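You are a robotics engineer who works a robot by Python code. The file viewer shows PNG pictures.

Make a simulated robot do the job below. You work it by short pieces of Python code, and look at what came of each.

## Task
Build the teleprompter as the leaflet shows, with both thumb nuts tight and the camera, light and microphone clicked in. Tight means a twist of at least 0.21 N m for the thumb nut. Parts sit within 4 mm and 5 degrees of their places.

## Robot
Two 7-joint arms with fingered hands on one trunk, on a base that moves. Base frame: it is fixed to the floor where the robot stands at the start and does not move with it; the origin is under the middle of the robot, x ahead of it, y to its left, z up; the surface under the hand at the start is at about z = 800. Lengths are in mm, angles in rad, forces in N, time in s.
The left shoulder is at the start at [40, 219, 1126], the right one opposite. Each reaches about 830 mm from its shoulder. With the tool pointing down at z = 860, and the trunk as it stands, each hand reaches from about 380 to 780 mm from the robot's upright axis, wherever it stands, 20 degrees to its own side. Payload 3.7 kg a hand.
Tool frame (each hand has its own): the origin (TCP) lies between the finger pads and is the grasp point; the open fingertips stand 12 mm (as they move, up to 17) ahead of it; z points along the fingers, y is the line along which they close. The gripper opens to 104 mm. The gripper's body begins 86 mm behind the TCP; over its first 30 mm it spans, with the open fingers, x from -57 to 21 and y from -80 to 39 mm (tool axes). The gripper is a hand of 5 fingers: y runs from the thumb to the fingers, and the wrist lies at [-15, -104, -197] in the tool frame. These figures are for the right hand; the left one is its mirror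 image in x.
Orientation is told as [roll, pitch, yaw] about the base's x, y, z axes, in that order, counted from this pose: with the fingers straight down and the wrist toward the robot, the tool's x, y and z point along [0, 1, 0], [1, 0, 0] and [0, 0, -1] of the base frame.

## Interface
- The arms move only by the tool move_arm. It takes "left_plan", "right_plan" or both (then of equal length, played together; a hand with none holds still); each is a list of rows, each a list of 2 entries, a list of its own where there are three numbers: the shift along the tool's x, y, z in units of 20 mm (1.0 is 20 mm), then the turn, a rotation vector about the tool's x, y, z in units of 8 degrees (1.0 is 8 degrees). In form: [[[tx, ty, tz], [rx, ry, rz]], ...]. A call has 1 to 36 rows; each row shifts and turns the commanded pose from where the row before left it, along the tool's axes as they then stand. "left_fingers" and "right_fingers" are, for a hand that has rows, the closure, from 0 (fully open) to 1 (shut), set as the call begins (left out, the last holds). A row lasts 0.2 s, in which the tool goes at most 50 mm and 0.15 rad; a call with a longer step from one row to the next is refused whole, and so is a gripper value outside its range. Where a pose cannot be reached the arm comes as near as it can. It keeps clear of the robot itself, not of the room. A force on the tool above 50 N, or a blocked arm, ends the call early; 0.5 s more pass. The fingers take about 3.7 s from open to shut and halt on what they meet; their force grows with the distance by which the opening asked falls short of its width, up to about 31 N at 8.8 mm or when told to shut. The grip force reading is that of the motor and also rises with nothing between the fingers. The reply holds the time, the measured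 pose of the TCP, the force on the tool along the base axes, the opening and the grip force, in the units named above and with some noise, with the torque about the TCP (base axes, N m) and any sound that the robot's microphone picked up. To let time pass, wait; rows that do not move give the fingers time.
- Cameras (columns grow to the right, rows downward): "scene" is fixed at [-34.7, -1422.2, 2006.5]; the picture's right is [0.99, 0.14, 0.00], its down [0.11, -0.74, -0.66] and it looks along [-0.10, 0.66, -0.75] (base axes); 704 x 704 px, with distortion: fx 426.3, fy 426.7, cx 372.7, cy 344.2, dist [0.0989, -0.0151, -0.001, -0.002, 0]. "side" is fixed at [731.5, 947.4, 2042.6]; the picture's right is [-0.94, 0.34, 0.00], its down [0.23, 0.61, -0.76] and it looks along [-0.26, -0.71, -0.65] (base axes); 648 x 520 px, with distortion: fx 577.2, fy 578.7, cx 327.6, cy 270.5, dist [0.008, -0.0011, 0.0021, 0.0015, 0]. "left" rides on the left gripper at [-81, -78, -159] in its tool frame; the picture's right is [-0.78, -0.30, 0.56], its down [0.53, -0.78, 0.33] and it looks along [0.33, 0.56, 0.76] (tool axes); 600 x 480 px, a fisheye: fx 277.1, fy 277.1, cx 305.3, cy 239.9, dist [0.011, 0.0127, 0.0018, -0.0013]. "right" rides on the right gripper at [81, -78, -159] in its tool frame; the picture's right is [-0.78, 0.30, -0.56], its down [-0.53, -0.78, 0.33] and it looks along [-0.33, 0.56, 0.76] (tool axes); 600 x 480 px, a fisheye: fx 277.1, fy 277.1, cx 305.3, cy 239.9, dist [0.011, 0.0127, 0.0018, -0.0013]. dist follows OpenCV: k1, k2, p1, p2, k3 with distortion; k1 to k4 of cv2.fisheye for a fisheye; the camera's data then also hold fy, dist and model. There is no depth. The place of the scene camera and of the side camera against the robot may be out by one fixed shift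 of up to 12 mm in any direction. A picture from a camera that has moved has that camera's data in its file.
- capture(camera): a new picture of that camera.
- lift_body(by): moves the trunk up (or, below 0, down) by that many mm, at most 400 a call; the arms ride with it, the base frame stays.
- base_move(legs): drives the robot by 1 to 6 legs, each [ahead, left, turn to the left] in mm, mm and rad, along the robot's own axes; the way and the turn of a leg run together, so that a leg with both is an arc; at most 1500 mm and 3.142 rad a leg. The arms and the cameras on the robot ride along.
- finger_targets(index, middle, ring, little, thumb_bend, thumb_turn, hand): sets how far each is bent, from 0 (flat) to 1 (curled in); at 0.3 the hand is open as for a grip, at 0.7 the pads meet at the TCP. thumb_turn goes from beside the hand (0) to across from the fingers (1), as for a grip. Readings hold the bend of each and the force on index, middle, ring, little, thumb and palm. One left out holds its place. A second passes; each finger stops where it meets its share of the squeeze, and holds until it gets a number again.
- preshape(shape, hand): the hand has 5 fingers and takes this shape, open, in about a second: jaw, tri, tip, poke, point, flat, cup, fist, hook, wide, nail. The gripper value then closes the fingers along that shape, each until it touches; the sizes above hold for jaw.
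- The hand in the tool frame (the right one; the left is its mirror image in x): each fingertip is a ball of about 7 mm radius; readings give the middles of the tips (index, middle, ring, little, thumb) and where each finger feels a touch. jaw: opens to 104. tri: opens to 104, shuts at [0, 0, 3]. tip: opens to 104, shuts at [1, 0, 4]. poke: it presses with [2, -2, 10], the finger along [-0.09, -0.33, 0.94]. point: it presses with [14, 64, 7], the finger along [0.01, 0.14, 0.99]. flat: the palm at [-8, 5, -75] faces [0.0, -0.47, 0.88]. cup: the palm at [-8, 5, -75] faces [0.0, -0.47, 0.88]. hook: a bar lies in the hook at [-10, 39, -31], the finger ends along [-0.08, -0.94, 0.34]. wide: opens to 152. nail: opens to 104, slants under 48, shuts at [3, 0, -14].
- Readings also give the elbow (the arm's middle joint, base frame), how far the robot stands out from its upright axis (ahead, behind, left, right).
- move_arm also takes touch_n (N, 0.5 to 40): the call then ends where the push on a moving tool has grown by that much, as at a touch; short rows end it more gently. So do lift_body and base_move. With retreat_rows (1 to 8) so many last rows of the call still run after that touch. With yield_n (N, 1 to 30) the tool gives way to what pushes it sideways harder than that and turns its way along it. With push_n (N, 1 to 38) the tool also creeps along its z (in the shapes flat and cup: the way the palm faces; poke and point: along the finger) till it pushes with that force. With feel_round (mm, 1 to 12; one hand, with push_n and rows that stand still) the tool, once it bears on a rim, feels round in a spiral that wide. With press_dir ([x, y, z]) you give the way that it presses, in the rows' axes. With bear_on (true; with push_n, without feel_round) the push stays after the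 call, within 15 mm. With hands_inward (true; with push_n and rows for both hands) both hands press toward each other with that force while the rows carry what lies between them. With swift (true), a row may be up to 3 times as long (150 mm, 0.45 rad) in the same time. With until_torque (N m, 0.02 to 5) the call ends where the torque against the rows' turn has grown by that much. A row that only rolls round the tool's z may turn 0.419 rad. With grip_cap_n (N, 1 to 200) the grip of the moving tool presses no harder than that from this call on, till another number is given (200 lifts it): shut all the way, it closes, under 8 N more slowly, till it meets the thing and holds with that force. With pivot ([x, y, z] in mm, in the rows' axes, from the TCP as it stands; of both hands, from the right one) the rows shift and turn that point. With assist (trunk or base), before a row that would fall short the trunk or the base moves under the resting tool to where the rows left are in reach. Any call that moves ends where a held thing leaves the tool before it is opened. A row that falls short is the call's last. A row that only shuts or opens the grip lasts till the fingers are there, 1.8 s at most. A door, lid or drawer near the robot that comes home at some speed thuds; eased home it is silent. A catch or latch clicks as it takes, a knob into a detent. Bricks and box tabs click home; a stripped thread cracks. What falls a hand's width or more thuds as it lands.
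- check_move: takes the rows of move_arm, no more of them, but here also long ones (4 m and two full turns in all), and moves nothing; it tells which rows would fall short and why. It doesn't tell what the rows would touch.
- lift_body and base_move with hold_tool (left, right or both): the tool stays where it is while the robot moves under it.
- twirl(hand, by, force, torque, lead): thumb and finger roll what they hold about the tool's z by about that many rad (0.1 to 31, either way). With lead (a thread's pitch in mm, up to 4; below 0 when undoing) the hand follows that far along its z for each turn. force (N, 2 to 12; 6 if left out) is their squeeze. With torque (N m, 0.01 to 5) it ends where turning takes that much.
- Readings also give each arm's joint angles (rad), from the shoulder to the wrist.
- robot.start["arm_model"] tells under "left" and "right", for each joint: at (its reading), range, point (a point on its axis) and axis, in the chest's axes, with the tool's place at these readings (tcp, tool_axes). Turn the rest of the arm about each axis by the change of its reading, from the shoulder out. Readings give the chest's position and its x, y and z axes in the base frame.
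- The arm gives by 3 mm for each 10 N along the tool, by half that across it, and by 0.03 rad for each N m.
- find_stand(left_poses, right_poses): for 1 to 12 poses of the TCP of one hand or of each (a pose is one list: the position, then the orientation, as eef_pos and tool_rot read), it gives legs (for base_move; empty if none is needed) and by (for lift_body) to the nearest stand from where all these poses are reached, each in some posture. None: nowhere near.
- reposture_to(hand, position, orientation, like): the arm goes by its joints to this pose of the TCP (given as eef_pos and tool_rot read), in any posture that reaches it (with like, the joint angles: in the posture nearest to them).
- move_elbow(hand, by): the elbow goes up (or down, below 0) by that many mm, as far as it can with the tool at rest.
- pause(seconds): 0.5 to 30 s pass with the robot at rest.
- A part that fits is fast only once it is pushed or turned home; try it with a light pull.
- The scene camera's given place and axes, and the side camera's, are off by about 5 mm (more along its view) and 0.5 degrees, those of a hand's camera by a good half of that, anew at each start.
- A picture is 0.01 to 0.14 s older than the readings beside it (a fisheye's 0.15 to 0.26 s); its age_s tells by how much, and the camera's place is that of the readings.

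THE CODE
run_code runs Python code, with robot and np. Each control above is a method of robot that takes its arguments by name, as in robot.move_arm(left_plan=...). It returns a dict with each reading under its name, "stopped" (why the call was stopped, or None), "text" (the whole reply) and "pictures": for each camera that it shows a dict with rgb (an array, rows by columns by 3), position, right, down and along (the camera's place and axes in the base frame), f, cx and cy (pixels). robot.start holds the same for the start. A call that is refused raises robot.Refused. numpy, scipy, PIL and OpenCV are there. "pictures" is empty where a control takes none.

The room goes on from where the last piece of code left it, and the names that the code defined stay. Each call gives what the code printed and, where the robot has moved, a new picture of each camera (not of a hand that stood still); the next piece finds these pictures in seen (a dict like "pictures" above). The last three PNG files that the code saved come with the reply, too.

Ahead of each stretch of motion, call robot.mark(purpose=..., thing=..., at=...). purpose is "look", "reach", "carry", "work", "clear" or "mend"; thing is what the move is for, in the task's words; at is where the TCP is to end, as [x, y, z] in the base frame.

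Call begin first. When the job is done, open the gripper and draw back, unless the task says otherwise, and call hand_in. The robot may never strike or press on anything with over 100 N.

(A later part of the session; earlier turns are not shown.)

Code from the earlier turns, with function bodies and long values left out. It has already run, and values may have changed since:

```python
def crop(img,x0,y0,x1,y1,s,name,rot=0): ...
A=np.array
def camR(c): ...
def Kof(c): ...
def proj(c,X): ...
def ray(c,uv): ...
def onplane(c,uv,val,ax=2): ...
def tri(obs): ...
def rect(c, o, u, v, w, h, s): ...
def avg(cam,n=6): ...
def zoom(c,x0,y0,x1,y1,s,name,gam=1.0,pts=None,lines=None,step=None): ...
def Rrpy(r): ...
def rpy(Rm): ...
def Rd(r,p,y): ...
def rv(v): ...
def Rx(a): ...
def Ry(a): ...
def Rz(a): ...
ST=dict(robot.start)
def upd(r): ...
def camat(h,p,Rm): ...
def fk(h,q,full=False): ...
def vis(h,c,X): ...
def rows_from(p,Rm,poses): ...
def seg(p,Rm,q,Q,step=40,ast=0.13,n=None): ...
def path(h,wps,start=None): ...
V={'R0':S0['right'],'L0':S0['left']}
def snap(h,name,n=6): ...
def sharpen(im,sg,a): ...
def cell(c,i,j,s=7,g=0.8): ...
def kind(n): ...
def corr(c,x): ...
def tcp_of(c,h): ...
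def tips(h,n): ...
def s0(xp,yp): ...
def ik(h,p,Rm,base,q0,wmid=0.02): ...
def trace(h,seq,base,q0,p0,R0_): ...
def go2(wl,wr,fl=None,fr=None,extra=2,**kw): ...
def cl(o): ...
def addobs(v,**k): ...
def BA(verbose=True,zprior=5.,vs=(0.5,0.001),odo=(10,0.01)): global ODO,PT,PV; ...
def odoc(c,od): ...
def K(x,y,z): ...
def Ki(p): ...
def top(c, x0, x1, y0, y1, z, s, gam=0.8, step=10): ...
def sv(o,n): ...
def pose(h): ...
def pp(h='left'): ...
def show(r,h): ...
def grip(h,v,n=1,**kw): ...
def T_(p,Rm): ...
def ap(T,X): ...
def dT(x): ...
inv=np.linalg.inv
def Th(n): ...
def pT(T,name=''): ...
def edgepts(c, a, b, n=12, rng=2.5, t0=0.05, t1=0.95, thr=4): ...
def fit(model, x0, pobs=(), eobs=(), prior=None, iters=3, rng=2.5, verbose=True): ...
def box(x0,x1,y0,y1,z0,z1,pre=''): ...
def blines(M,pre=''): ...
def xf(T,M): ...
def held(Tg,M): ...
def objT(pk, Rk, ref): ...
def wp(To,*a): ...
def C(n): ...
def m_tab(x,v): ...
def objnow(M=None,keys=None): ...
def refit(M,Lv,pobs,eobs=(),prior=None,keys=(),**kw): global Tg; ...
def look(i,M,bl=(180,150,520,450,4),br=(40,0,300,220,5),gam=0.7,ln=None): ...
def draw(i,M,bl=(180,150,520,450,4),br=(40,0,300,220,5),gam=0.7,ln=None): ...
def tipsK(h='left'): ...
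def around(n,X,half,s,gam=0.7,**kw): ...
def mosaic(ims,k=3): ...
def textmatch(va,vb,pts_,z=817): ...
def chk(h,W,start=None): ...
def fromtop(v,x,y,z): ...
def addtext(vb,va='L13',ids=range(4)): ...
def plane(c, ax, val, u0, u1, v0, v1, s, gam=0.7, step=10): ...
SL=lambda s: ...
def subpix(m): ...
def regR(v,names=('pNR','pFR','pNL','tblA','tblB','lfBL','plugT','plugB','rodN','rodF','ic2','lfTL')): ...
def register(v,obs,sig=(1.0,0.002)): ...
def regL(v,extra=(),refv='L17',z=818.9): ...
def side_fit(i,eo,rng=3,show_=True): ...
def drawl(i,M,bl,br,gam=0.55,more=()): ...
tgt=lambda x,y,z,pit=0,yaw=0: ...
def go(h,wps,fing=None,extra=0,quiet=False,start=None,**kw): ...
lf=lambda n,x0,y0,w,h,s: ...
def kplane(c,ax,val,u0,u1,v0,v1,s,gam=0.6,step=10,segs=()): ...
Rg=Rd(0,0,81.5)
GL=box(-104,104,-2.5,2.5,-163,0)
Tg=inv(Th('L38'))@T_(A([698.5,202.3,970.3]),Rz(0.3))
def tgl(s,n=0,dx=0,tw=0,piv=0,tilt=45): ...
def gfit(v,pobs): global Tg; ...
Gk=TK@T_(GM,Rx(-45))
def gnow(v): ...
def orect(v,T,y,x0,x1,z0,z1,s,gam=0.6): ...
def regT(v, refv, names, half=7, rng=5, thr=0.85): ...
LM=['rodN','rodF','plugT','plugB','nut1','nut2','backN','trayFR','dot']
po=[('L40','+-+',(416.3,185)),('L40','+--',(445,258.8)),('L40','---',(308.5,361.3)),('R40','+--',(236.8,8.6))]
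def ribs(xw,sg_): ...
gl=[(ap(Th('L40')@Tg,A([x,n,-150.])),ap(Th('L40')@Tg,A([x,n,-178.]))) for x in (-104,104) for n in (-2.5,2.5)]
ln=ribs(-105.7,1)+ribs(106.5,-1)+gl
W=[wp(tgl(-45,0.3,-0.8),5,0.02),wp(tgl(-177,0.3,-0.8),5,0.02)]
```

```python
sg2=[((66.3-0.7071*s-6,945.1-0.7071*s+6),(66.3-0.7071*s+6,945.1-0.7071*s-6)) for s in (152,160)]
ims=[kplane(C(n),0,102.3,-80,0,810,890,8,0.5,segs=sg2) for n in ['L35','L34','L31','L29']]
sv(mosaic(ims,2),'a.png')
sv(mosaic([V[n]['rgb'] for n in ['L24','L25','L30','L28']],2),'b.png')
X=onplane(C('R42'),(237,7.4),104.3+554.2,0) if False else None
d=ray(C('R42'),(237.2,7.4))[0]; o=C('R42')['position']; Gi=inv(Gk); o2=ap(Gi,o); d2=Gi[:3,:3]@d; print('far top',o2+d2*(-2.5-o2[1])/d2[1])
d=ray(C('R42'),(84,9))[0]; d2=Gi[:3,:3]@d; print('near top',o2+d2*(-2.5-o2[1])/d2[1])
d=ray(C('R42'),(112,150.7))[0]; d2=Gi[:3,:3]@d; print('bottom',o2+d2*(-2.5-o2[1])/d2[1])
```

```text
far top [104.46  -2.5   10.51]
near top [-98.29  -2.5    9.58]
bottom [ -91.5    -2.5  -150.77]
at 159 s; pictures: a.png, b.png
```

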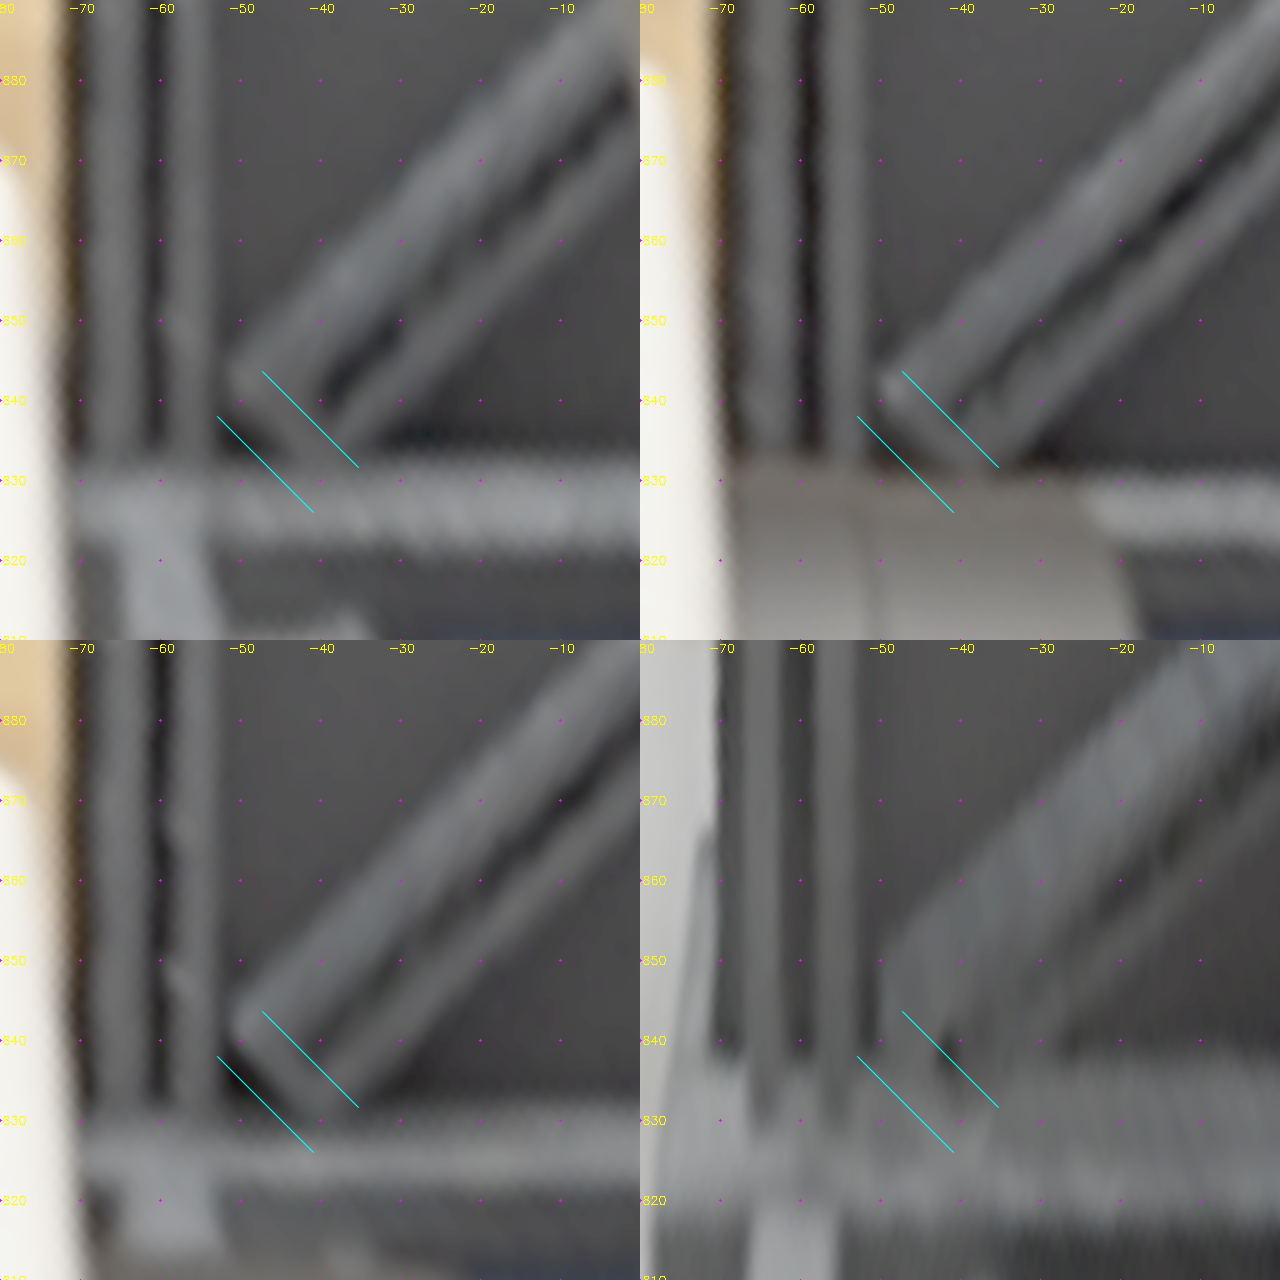

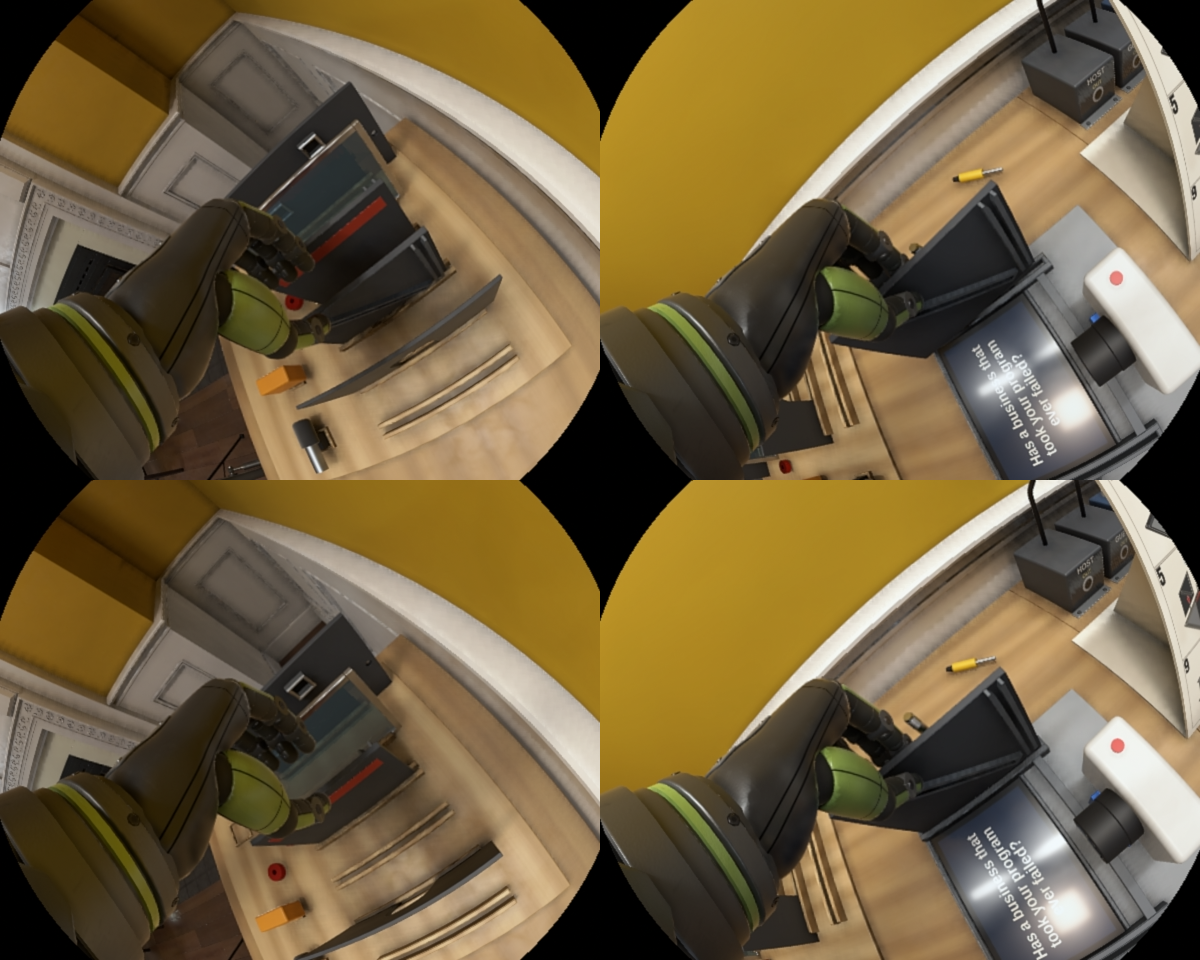

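```python
bc=(PT['backN']+PT['backF'])/2; print(bc, np.degrees(np.arctan2(*(PT['backF']-PT['backN'])[[1,0]])))
p,Rm=Th('L42')[:3,3],Th('L42')[:3,:3]; Rb=Rd(0,0,-99.5)
W=[(p-Rm[:,2]*48,Rm,12),(A([590,-170,1015.]),Rx(-15)@Rd(0,0,35),25,0.14),(A([650,-60,1005.]),Rd(0,0,-40),25,0.145),(A([bc[0],bc[1],975]),Rb,25,0.145),(A([bc[0],bc[1],960]),Rb,8)]
if chk('left',W+[(A([bc[0],bc[1],915]),Rb),(A([bc[0],bc[1],1000]),Rb),(K(1,-60,1085),Rb),(K(1,-60,930),Rb)]):
    robot.mark(purpose='clear',thing='glass',at=W[0][0].round().tolist())
    r=grip('left',cl(32),1)
    r=go('left',W[:1],start='L42')
    robot.mark(purpose='reach',thing='back panel',at=[round(bc[0]),round(bc[1]),915])
    r=go('left',W[1:],extra=3,start='cmd')
    snap('left','L43'); snap('right','R43'); regR('R43')
    sv(mosaic([plane(C('L43'),1,13,570,850,790,1000,2.4),plane(C('L43'),2,934.5,570,850,-100,110,2.4)],2),'a.png')
    zoom(C('R43'),40,-10,320,210,4.4,'b.png',0.6)
```

```text
[699.1    9.99 934.33] 0.393647992565033
left hand would fall short: row 5, 6, 7 (row 5: the arm is stretched; short by 8.0 mm and 0.017 rad; another posture of the arm reaches the last pose; with assist the robot looks for a place from which the rows are in reach)
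at 159 s; pictures: scene, side
```

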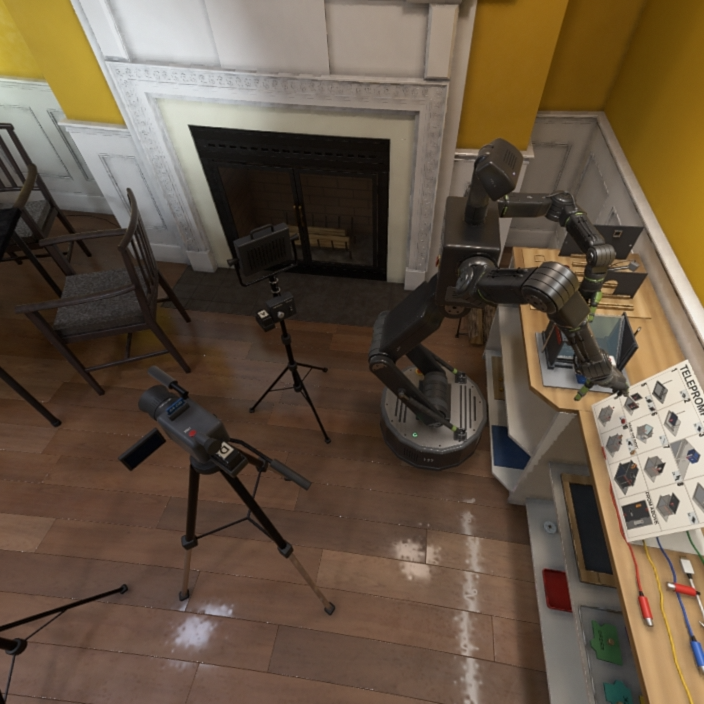

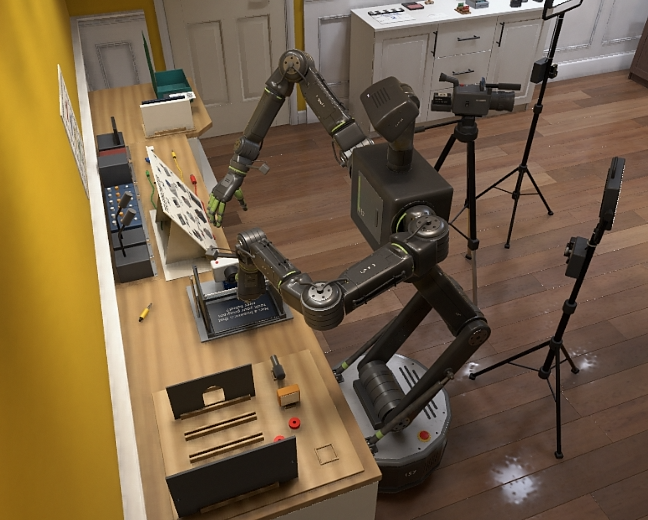

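```python
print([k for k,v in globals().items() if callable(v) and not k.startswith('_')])
for j in robot.start['arm_model']['left'].items(): print(j)
print({k:ST[k] for k in ST if 'joint' in k or 'chest' in k or 'elbow' in k or 'robot' in k or 'trunk' in k})
```

```text
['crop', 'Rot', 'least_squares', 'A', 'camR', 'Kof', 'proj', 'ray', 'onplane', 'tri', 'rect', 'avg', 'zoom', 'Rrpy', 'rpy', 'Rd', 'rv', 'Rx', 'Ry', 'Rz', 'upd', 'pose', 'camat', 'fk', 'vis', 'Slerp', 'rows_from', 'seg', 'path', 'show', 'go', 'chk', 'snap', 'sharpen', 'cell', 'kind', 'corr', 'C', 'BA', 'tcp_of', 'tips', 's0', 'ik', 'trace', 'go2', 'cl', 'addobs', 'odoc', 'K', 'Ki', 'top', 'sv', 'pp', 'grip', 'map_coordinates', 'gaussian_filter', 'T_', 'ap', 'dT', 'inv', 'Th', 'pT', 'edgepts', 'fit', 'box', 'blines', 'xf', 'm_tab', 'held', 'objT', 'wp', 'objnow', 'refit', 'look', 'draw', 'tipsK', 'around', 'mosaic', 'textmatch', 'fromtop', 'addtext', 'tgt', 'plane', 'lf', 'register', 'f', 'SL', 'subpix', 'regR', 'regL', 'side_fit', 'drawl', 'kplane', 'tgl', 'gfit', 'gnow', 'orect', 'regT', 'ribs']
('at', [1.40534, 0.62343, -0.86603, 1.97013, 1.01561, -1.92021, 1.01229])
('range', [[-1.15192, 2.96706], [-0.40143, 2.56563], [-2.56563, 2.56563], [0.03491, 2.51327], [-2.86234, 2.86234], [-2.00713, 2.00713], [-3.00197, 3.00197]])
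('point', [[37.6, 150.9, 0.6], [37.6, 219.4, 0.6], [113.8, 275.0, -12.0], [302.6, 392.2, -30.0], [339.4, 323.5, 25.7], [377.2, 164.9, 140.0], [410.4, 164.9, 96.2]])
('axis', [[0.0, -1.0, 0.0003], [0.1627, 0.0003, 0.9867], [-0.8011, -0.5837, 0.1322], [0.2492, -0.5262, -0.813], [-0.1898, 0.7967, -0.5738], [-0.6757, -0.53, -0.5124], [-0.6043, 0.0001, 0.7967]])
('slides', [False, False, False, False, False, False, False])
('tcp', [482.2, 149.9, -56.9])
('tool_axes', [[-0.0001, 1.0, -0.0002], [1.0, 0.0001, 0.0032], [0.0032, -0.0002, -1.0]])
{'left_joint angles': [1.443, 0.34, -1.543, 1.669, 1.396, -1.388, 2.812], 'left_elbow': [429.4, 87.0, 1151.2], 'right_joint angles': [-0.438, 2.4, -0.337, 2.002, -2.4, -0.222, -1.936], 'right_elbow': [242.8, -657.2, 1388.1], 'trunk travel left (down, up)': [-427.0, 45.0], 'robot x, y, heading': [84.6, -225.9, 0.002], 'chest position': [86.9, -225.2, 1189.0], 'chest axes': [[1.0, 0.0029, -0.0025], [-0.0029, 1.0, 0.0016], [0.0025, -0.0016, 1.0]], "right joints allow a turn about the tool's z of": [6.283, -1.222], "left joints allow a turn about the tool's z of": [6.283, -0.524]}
at 159 s; pictures: none, as the robot has not moved
```

```python
BASE=A(list(ST['chest position'])+[0.15]); q0=ST['left_joint angles']
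np.set_printoptions(precision=2,suppress=True)
seq=[('w%d'%i,w[0],w[1]) for i,w in enumerate(W)]+[('pick',A([bc[0],bc[1],915]),Rb),('lift',A([bc[0],bc[1],1000]),Rb),('over',K(1,-60,1085),Rb),('place',K(1,-60,930),Rb)]
q=trace('left',seq,BASE,q0,p,Rm)
_,_,ps=fk('left',q0,True); print([np.linalg.norm(ps[1]-ps[3]),np.linalg.norm(ps[3]-ps[5])])
def wd(p,R): return np.linalg.norm(p+R@A([15,-104,-197.])-(BASE[:3]+[37.6,219.4,0.6]))
print([round(wd(a,b)) for _,a,b in seq], wd(A([698.5,202,951]),Rg))
```

```text
w0           [ 1.59  0.44 -1.62  1.73  1.54 -1.35  2.77] err 0.0 0.0 worst 0.0 margin 0.24 elbow [ 419.  113. 1193.]
w1           [ 1.82  0.44 -1.78  1.82  1.23 -1.45  2.1 ] err 0.0 0.0 worst 0.0 margin 0.56 elbow [ 411.  113. 1258.]
w2           [ 1.39  0.78 -1.27  1.59  1.4  -1.1   0.08] err 0.0 0.0 worst 0.0 margin 0.91 elbow [ 359.  206. 1154.]
w3           [ 1.51  0.26 -1.15  0.17  1.79 -1.72 -1.79] err 1.2 1.6 worst 1.6 margin 0.13 elbow [ 435.   59. 1179.]
w4           [ 1.48  0.26 -1.13  0.16  1.76 -1.7  -1.81] err 1.3 1.7 worst 1.7 margin 0.13 elbow [ 435.   58. 1171.]
pick         [ 1.41  0.25 -1.06  0.15  1.7  -1.63 -1.86] err 2.0 2.5 worst 2.5 margin 0.12 elbow [ 433.   57. 1149.]
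lift         [ 1.55  0.26 -1.17  0.17  1.81 -1.75 -1.77] err 1.2 1.5 worst 1.5 margin 0.13 elbow [ 435.   59. 1192.]
over         [ 1.64 -0.05 -1.34  1.04  1.9  -1.28 -0.66] err 0.0 0.0 worst 0.0 margin 0.35 elbow [ 439.  -41. 1216.]
place        [ 1.33 -0.04 -1.39  1.07  1.7  -1.12 -0.75] err 0.0 0.0 worst 0.0 margin 0.36 elbow [ 432.  -37. 1119.]
[np.float64(317.8383742725818), np.float64(293.4811875452973)]
[427, 405, 456, 618, 618, 622, 618, 549, 545] 555.8094009961771
at 159 s; pictures: none, as the robot has not moved
```

```python
Rb=Ry(-9)@Rd(0,0,-99.5); bx=bc[0]-3
W=[(p-Rm[:,2]*48,Rm,12),(A([590,-170,1015.]),Rx(-15)@Rd(0,0,35),25,0.14),(A([650,-60,1005.]),Ry(-5)@Rd(0,0,-40),25,0.145),(A([bx,bc[1],975]),Rb,25,0.145),(A([bx,bc[1],960]),Rb,8)]
if chk('left',W+[(A([bx,bc[1],913]),Rb),(A([bx,bc[1],1000]),Rb),(K(1,-60,1085),Rb),(K(1,-60,930),Rb)]):
    robot.mark(purpose='clear',thing='glass',at=W[0][0].round().tolist())
    r=grip('left',cl(32),1)
    r=go('left',W[:1],start='L42')
    robot.mark(purpose='reach',thing='back panel',at=[round(bx),round(bc[1]),913])
    r=go('left',W[1:],extra=3,start='cmd')
    snap('left','L43'); snap('right','R43'); regR('R43')
    sv(mosaic([plane(C('L43'),1,13,570,850,790,1000,2.4),plane(C('L43'),2,934.5,570,850,-100,110,2.4)],2),'a.png')
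    zoom(C('R43'),40,-10,320,210,4.4,'b.png',0.6)
```

```text
every row is in reach

t 160.7 stop None | pos [ 552.6 -267.2  935.2] rpy [-8.65 45.49 79.07] F [-0.14  0.48 -0.24] T [-0.01 -0.05 -0.03] open 30.5 grip 0.0 ff [0. 0. 0. 0. 0. 0.]
t 162.1 stop None | pos [ 550.8 -232.   968.9] rpy [-8.82 45.61 79.07] F [-0.2 -0.5  0.5] T [ 0.   -0.01  0.01] open 30.1 grip 0.0 ff [0.  0.  0.  0.  0.1 0.1]
t 168.4 stop None | pos [696.3  10.9 959.4] rpy [  8.94   1.43 -99.24] F [-0.16  0.   -0.01] T [-0.03  0.    0.01] open 30.1 grip 0.1 ff [0.  0.1 0.  0.1 0.  0. ]
reg R43 10 [-0.39 -1.06  0.55] [-0.03 -0.01  0.1 ] max res 0.3
at 168 s; pictures: scene, left, side, a.png, b.png
```

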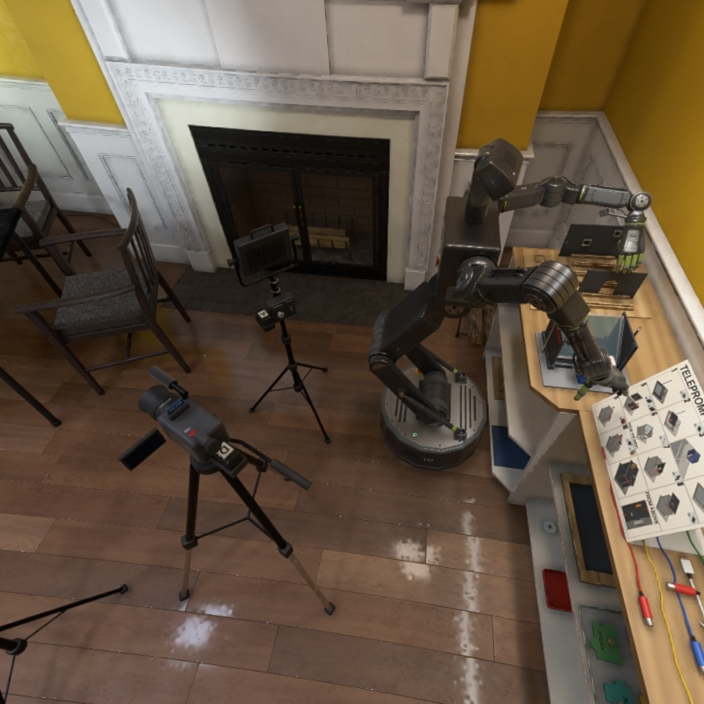

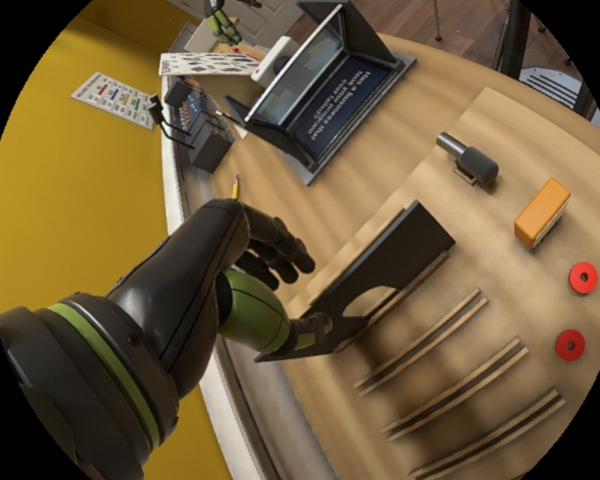

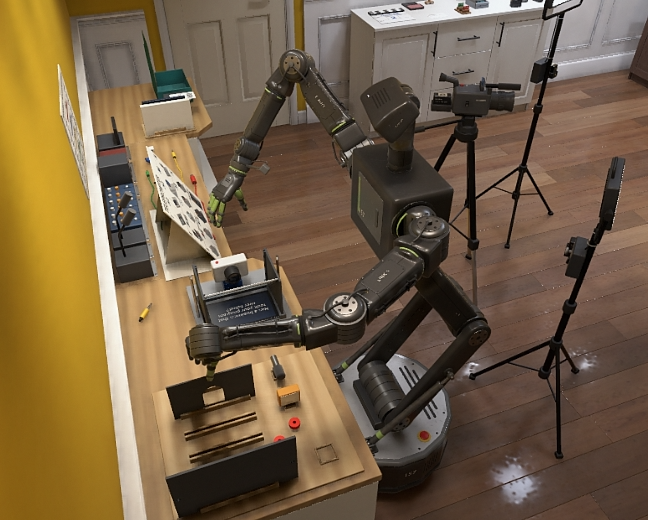

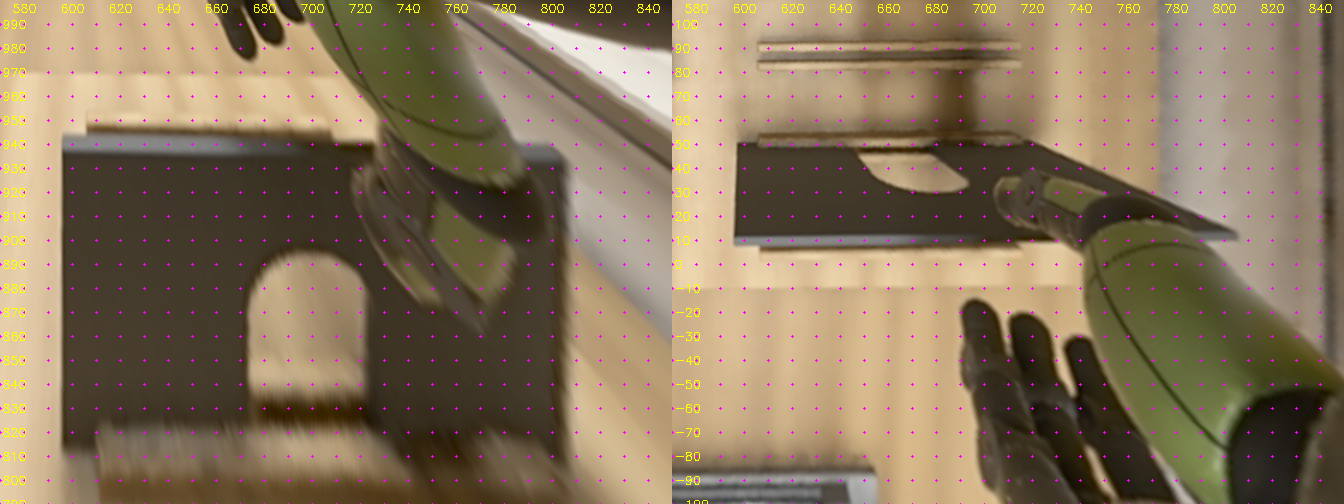

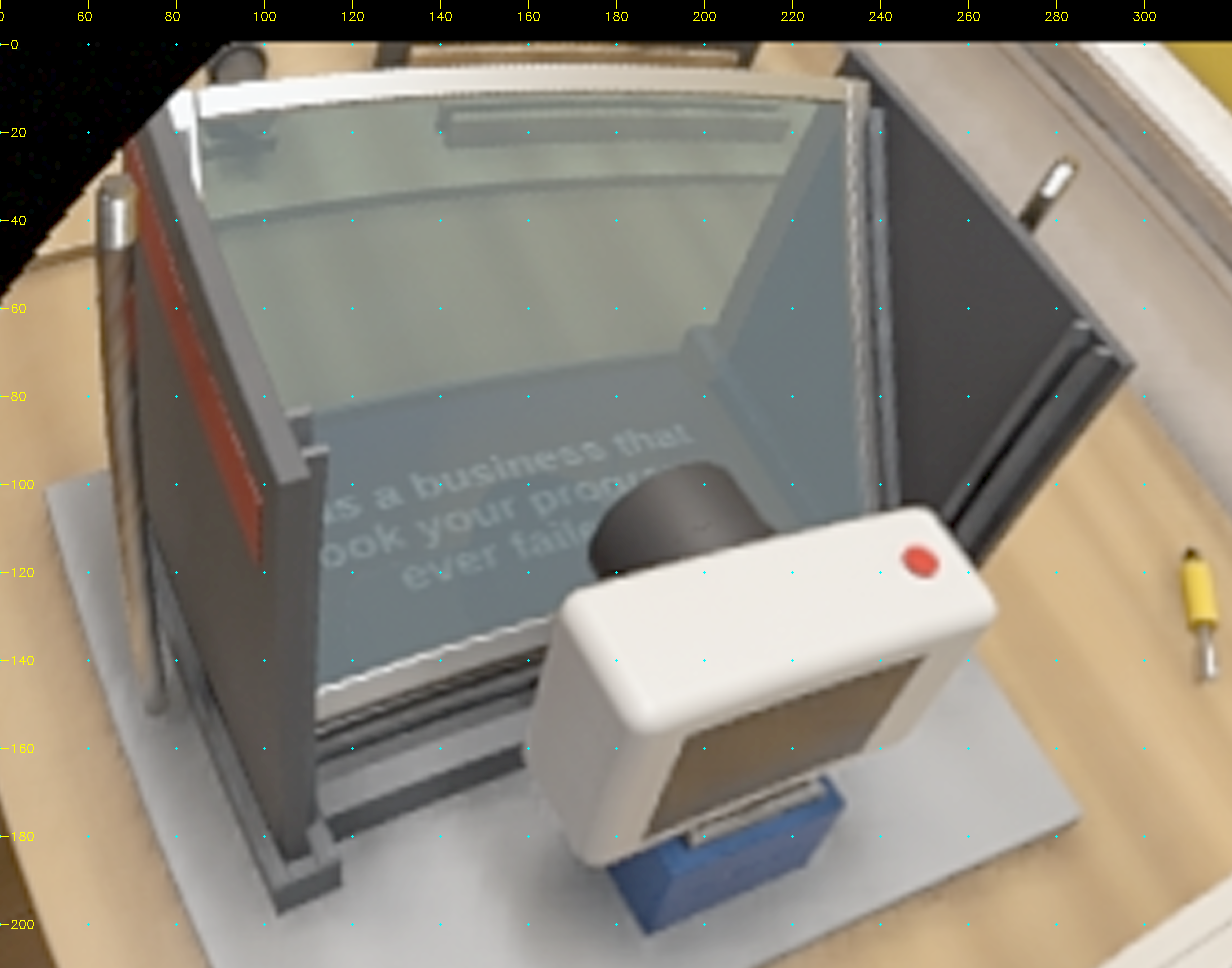

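```python
r=go('left',[(A([696.5,11,914.5]),Rb,9,0.05)],extra=2,start='L43')
snap('left','L44')
r=grip('left',1.0,2)
snap('left','L45')
BK=box(-104,104,-2.3,2.3,-127,0)
Tg=inv(Th('L45'))@T_(A([699.5,10.8,934.7]),Rz(0.4)); pT(Tg,'in hand')
zoom(C('L45'),180,120,500,420,3.8,'a.png',0.55,lines=blines(xf(Th('L45')@Tg,BK)))
sv(mosaic([kplane(C(n),2,954.2,x,x+40,-80,-40,14,0.5) for n in ('R43','L42') for x in (-125,85)],2),'b.png')
```

```text
t 170.1 stop None | pos [696.3  10.3 913.6] rpy [  8.94   1.43 -99.24] F [-0.02  0.11 -0.33] T [0.04 0.02 0.02] open 30.1 grip 0.0 ff [0.  0.1 0.  0.1 0.  0. ]
t 172.2 stop None | pos [696.1  10.  913.8] rpy [  8.88   1.26 -99.41] F [-0.05 -0.16 -0.05] T [-0.05  0.03 -0.04] open 0.2 grip 31.5 ff [18.2  6.5  4.1  0.  28.3  0. ]
    left_touch: [[-6.8, 1.1, 5.1], [10.2, -0.2, 3.6], [26.4, -2.6, -0.2], -, [0.3, -3.4, 2.9]]
in hand [  5.93  -1.39 -19.82] xyz deg [-179.89   -8.92   -9.96]
at 172 s; pictures: scene, left, side, a.png, b.png
```

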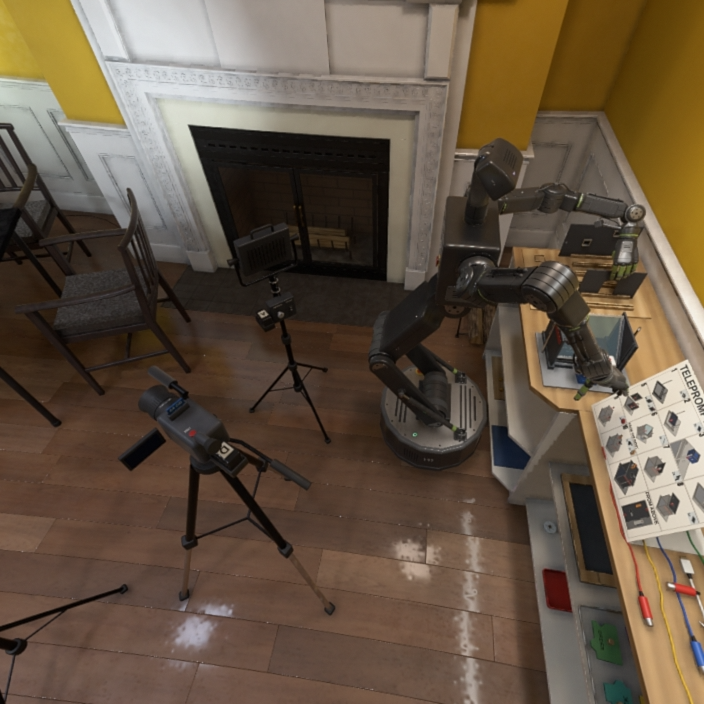

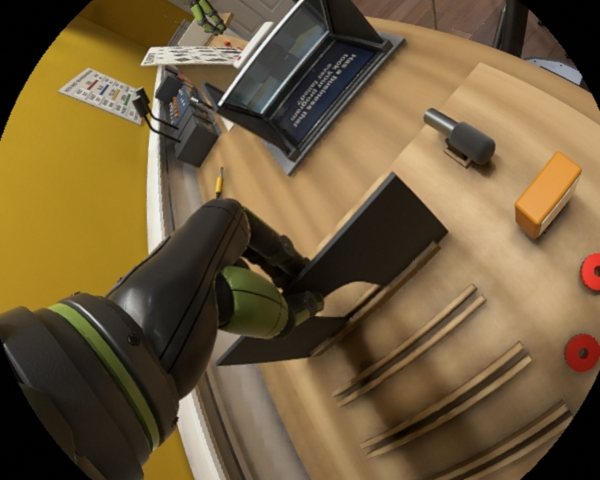

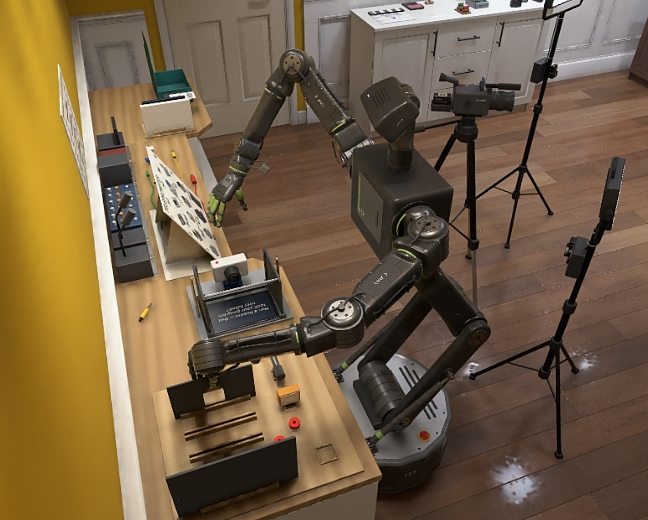

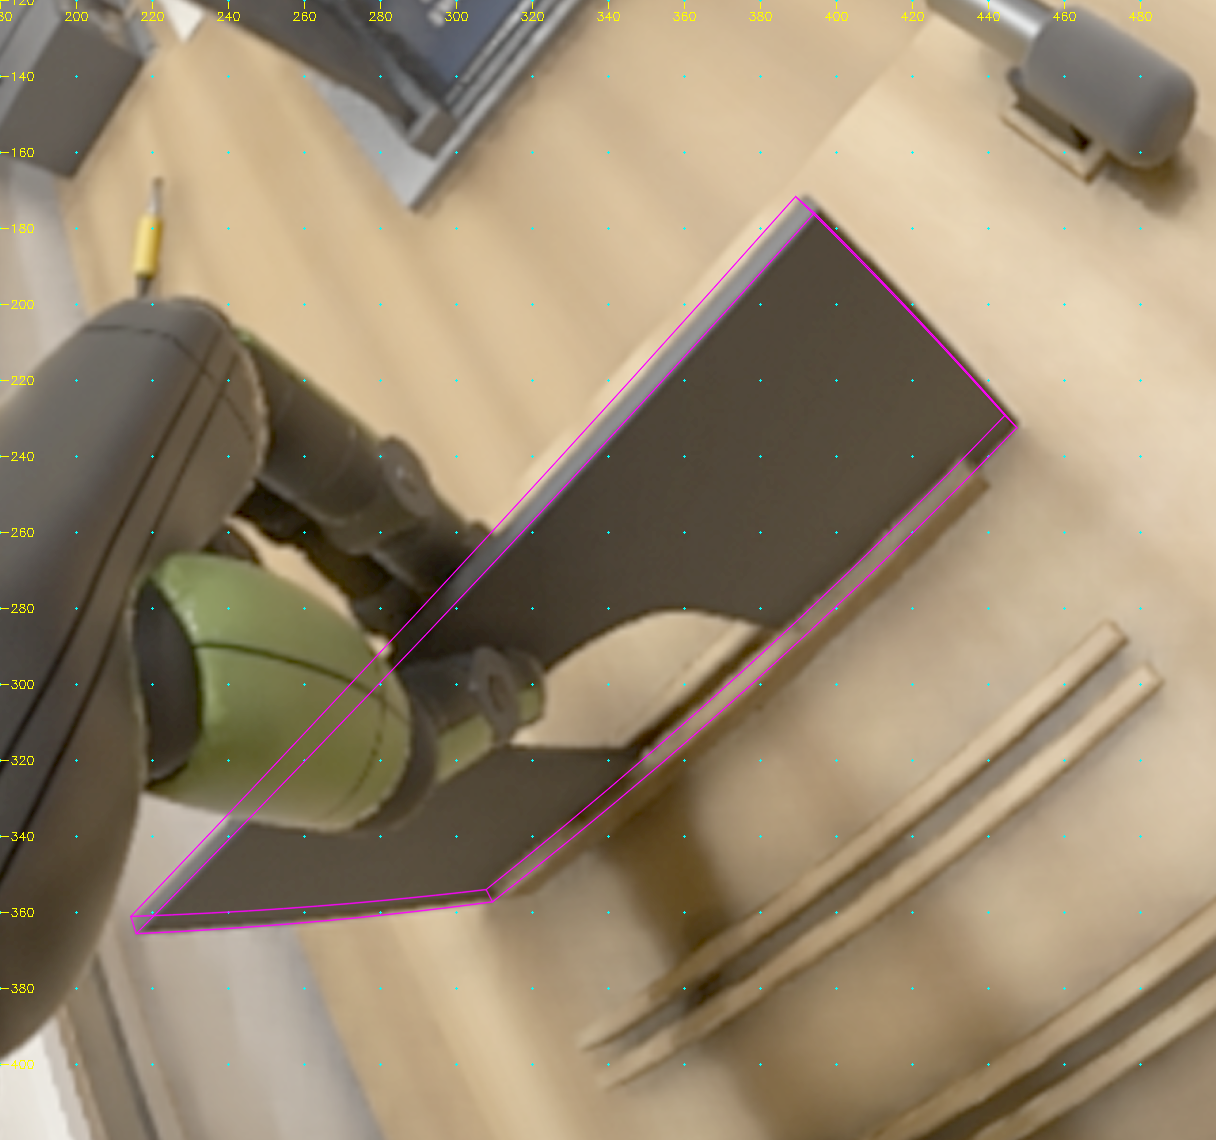

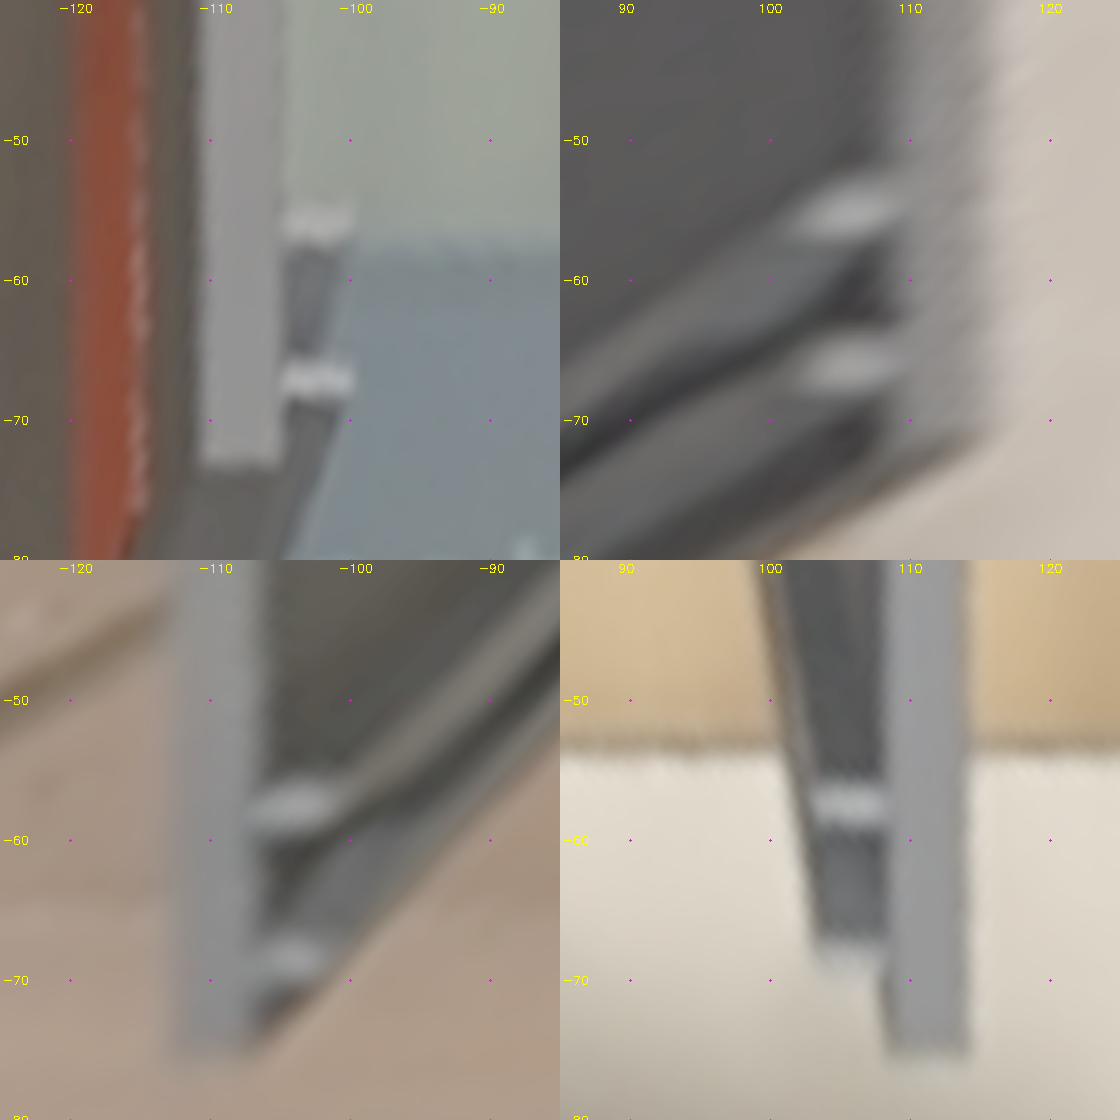

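```python
BK=box(-104.2,104.2,-2,2,-127,0)
def tbk(z,y=-61.1,x=1.7,tw=0.15,piv=0): return objT([x,y,z],Rz(tw)@Ry(piv),[0,0,-127])
p,Rm=Th('L45')[:3,3],Th('L45')[:3,:3]
h1=wp(tbk(985,-30),25,0.05); hov=wp(tbk(965),10,0.05)
W=[(p+[0,0,28],Rm,9),(A([590,-150,1092.]),Rm,30),h1,hov]
if chk('left',W):
    robot.mark(purpose='carry',thing='back panel',at=wp(tbk(824))[0].round().tolist())
    r=go('left',W,extra=3,start='L45')
    snap('left','L46'); snap('right','R46'); regR('R46')
    drawl(46,BK,(180,120,520,420,4),(40,0,320,160,4.6))
```

```text
every row is in reach

t 178.1 stop None | pos [ 552.1 -389.4 1071.5] rpy [  8.94   1.38 -99.29] F [ 0.31 -0.28 -0.93] T [-0.01 -0.02 -0.03] open 0.2 grip 31.0 ff [21.2  4.7  4.2  0.  30.2  0.1]
    left_touch: [[-8.4, 3.1, 4.4], [10.3, -0.8, 2.1], [25.4, -3.7, -0.7], -, [-0.2, -3.0, 3.6]]
reg R46 9 [-0.29 -1.23  0.64] [-0.02 -0.    0.08] max res 0.3
at 178 s; pictures: scene, left, side, a.png, b.png
```

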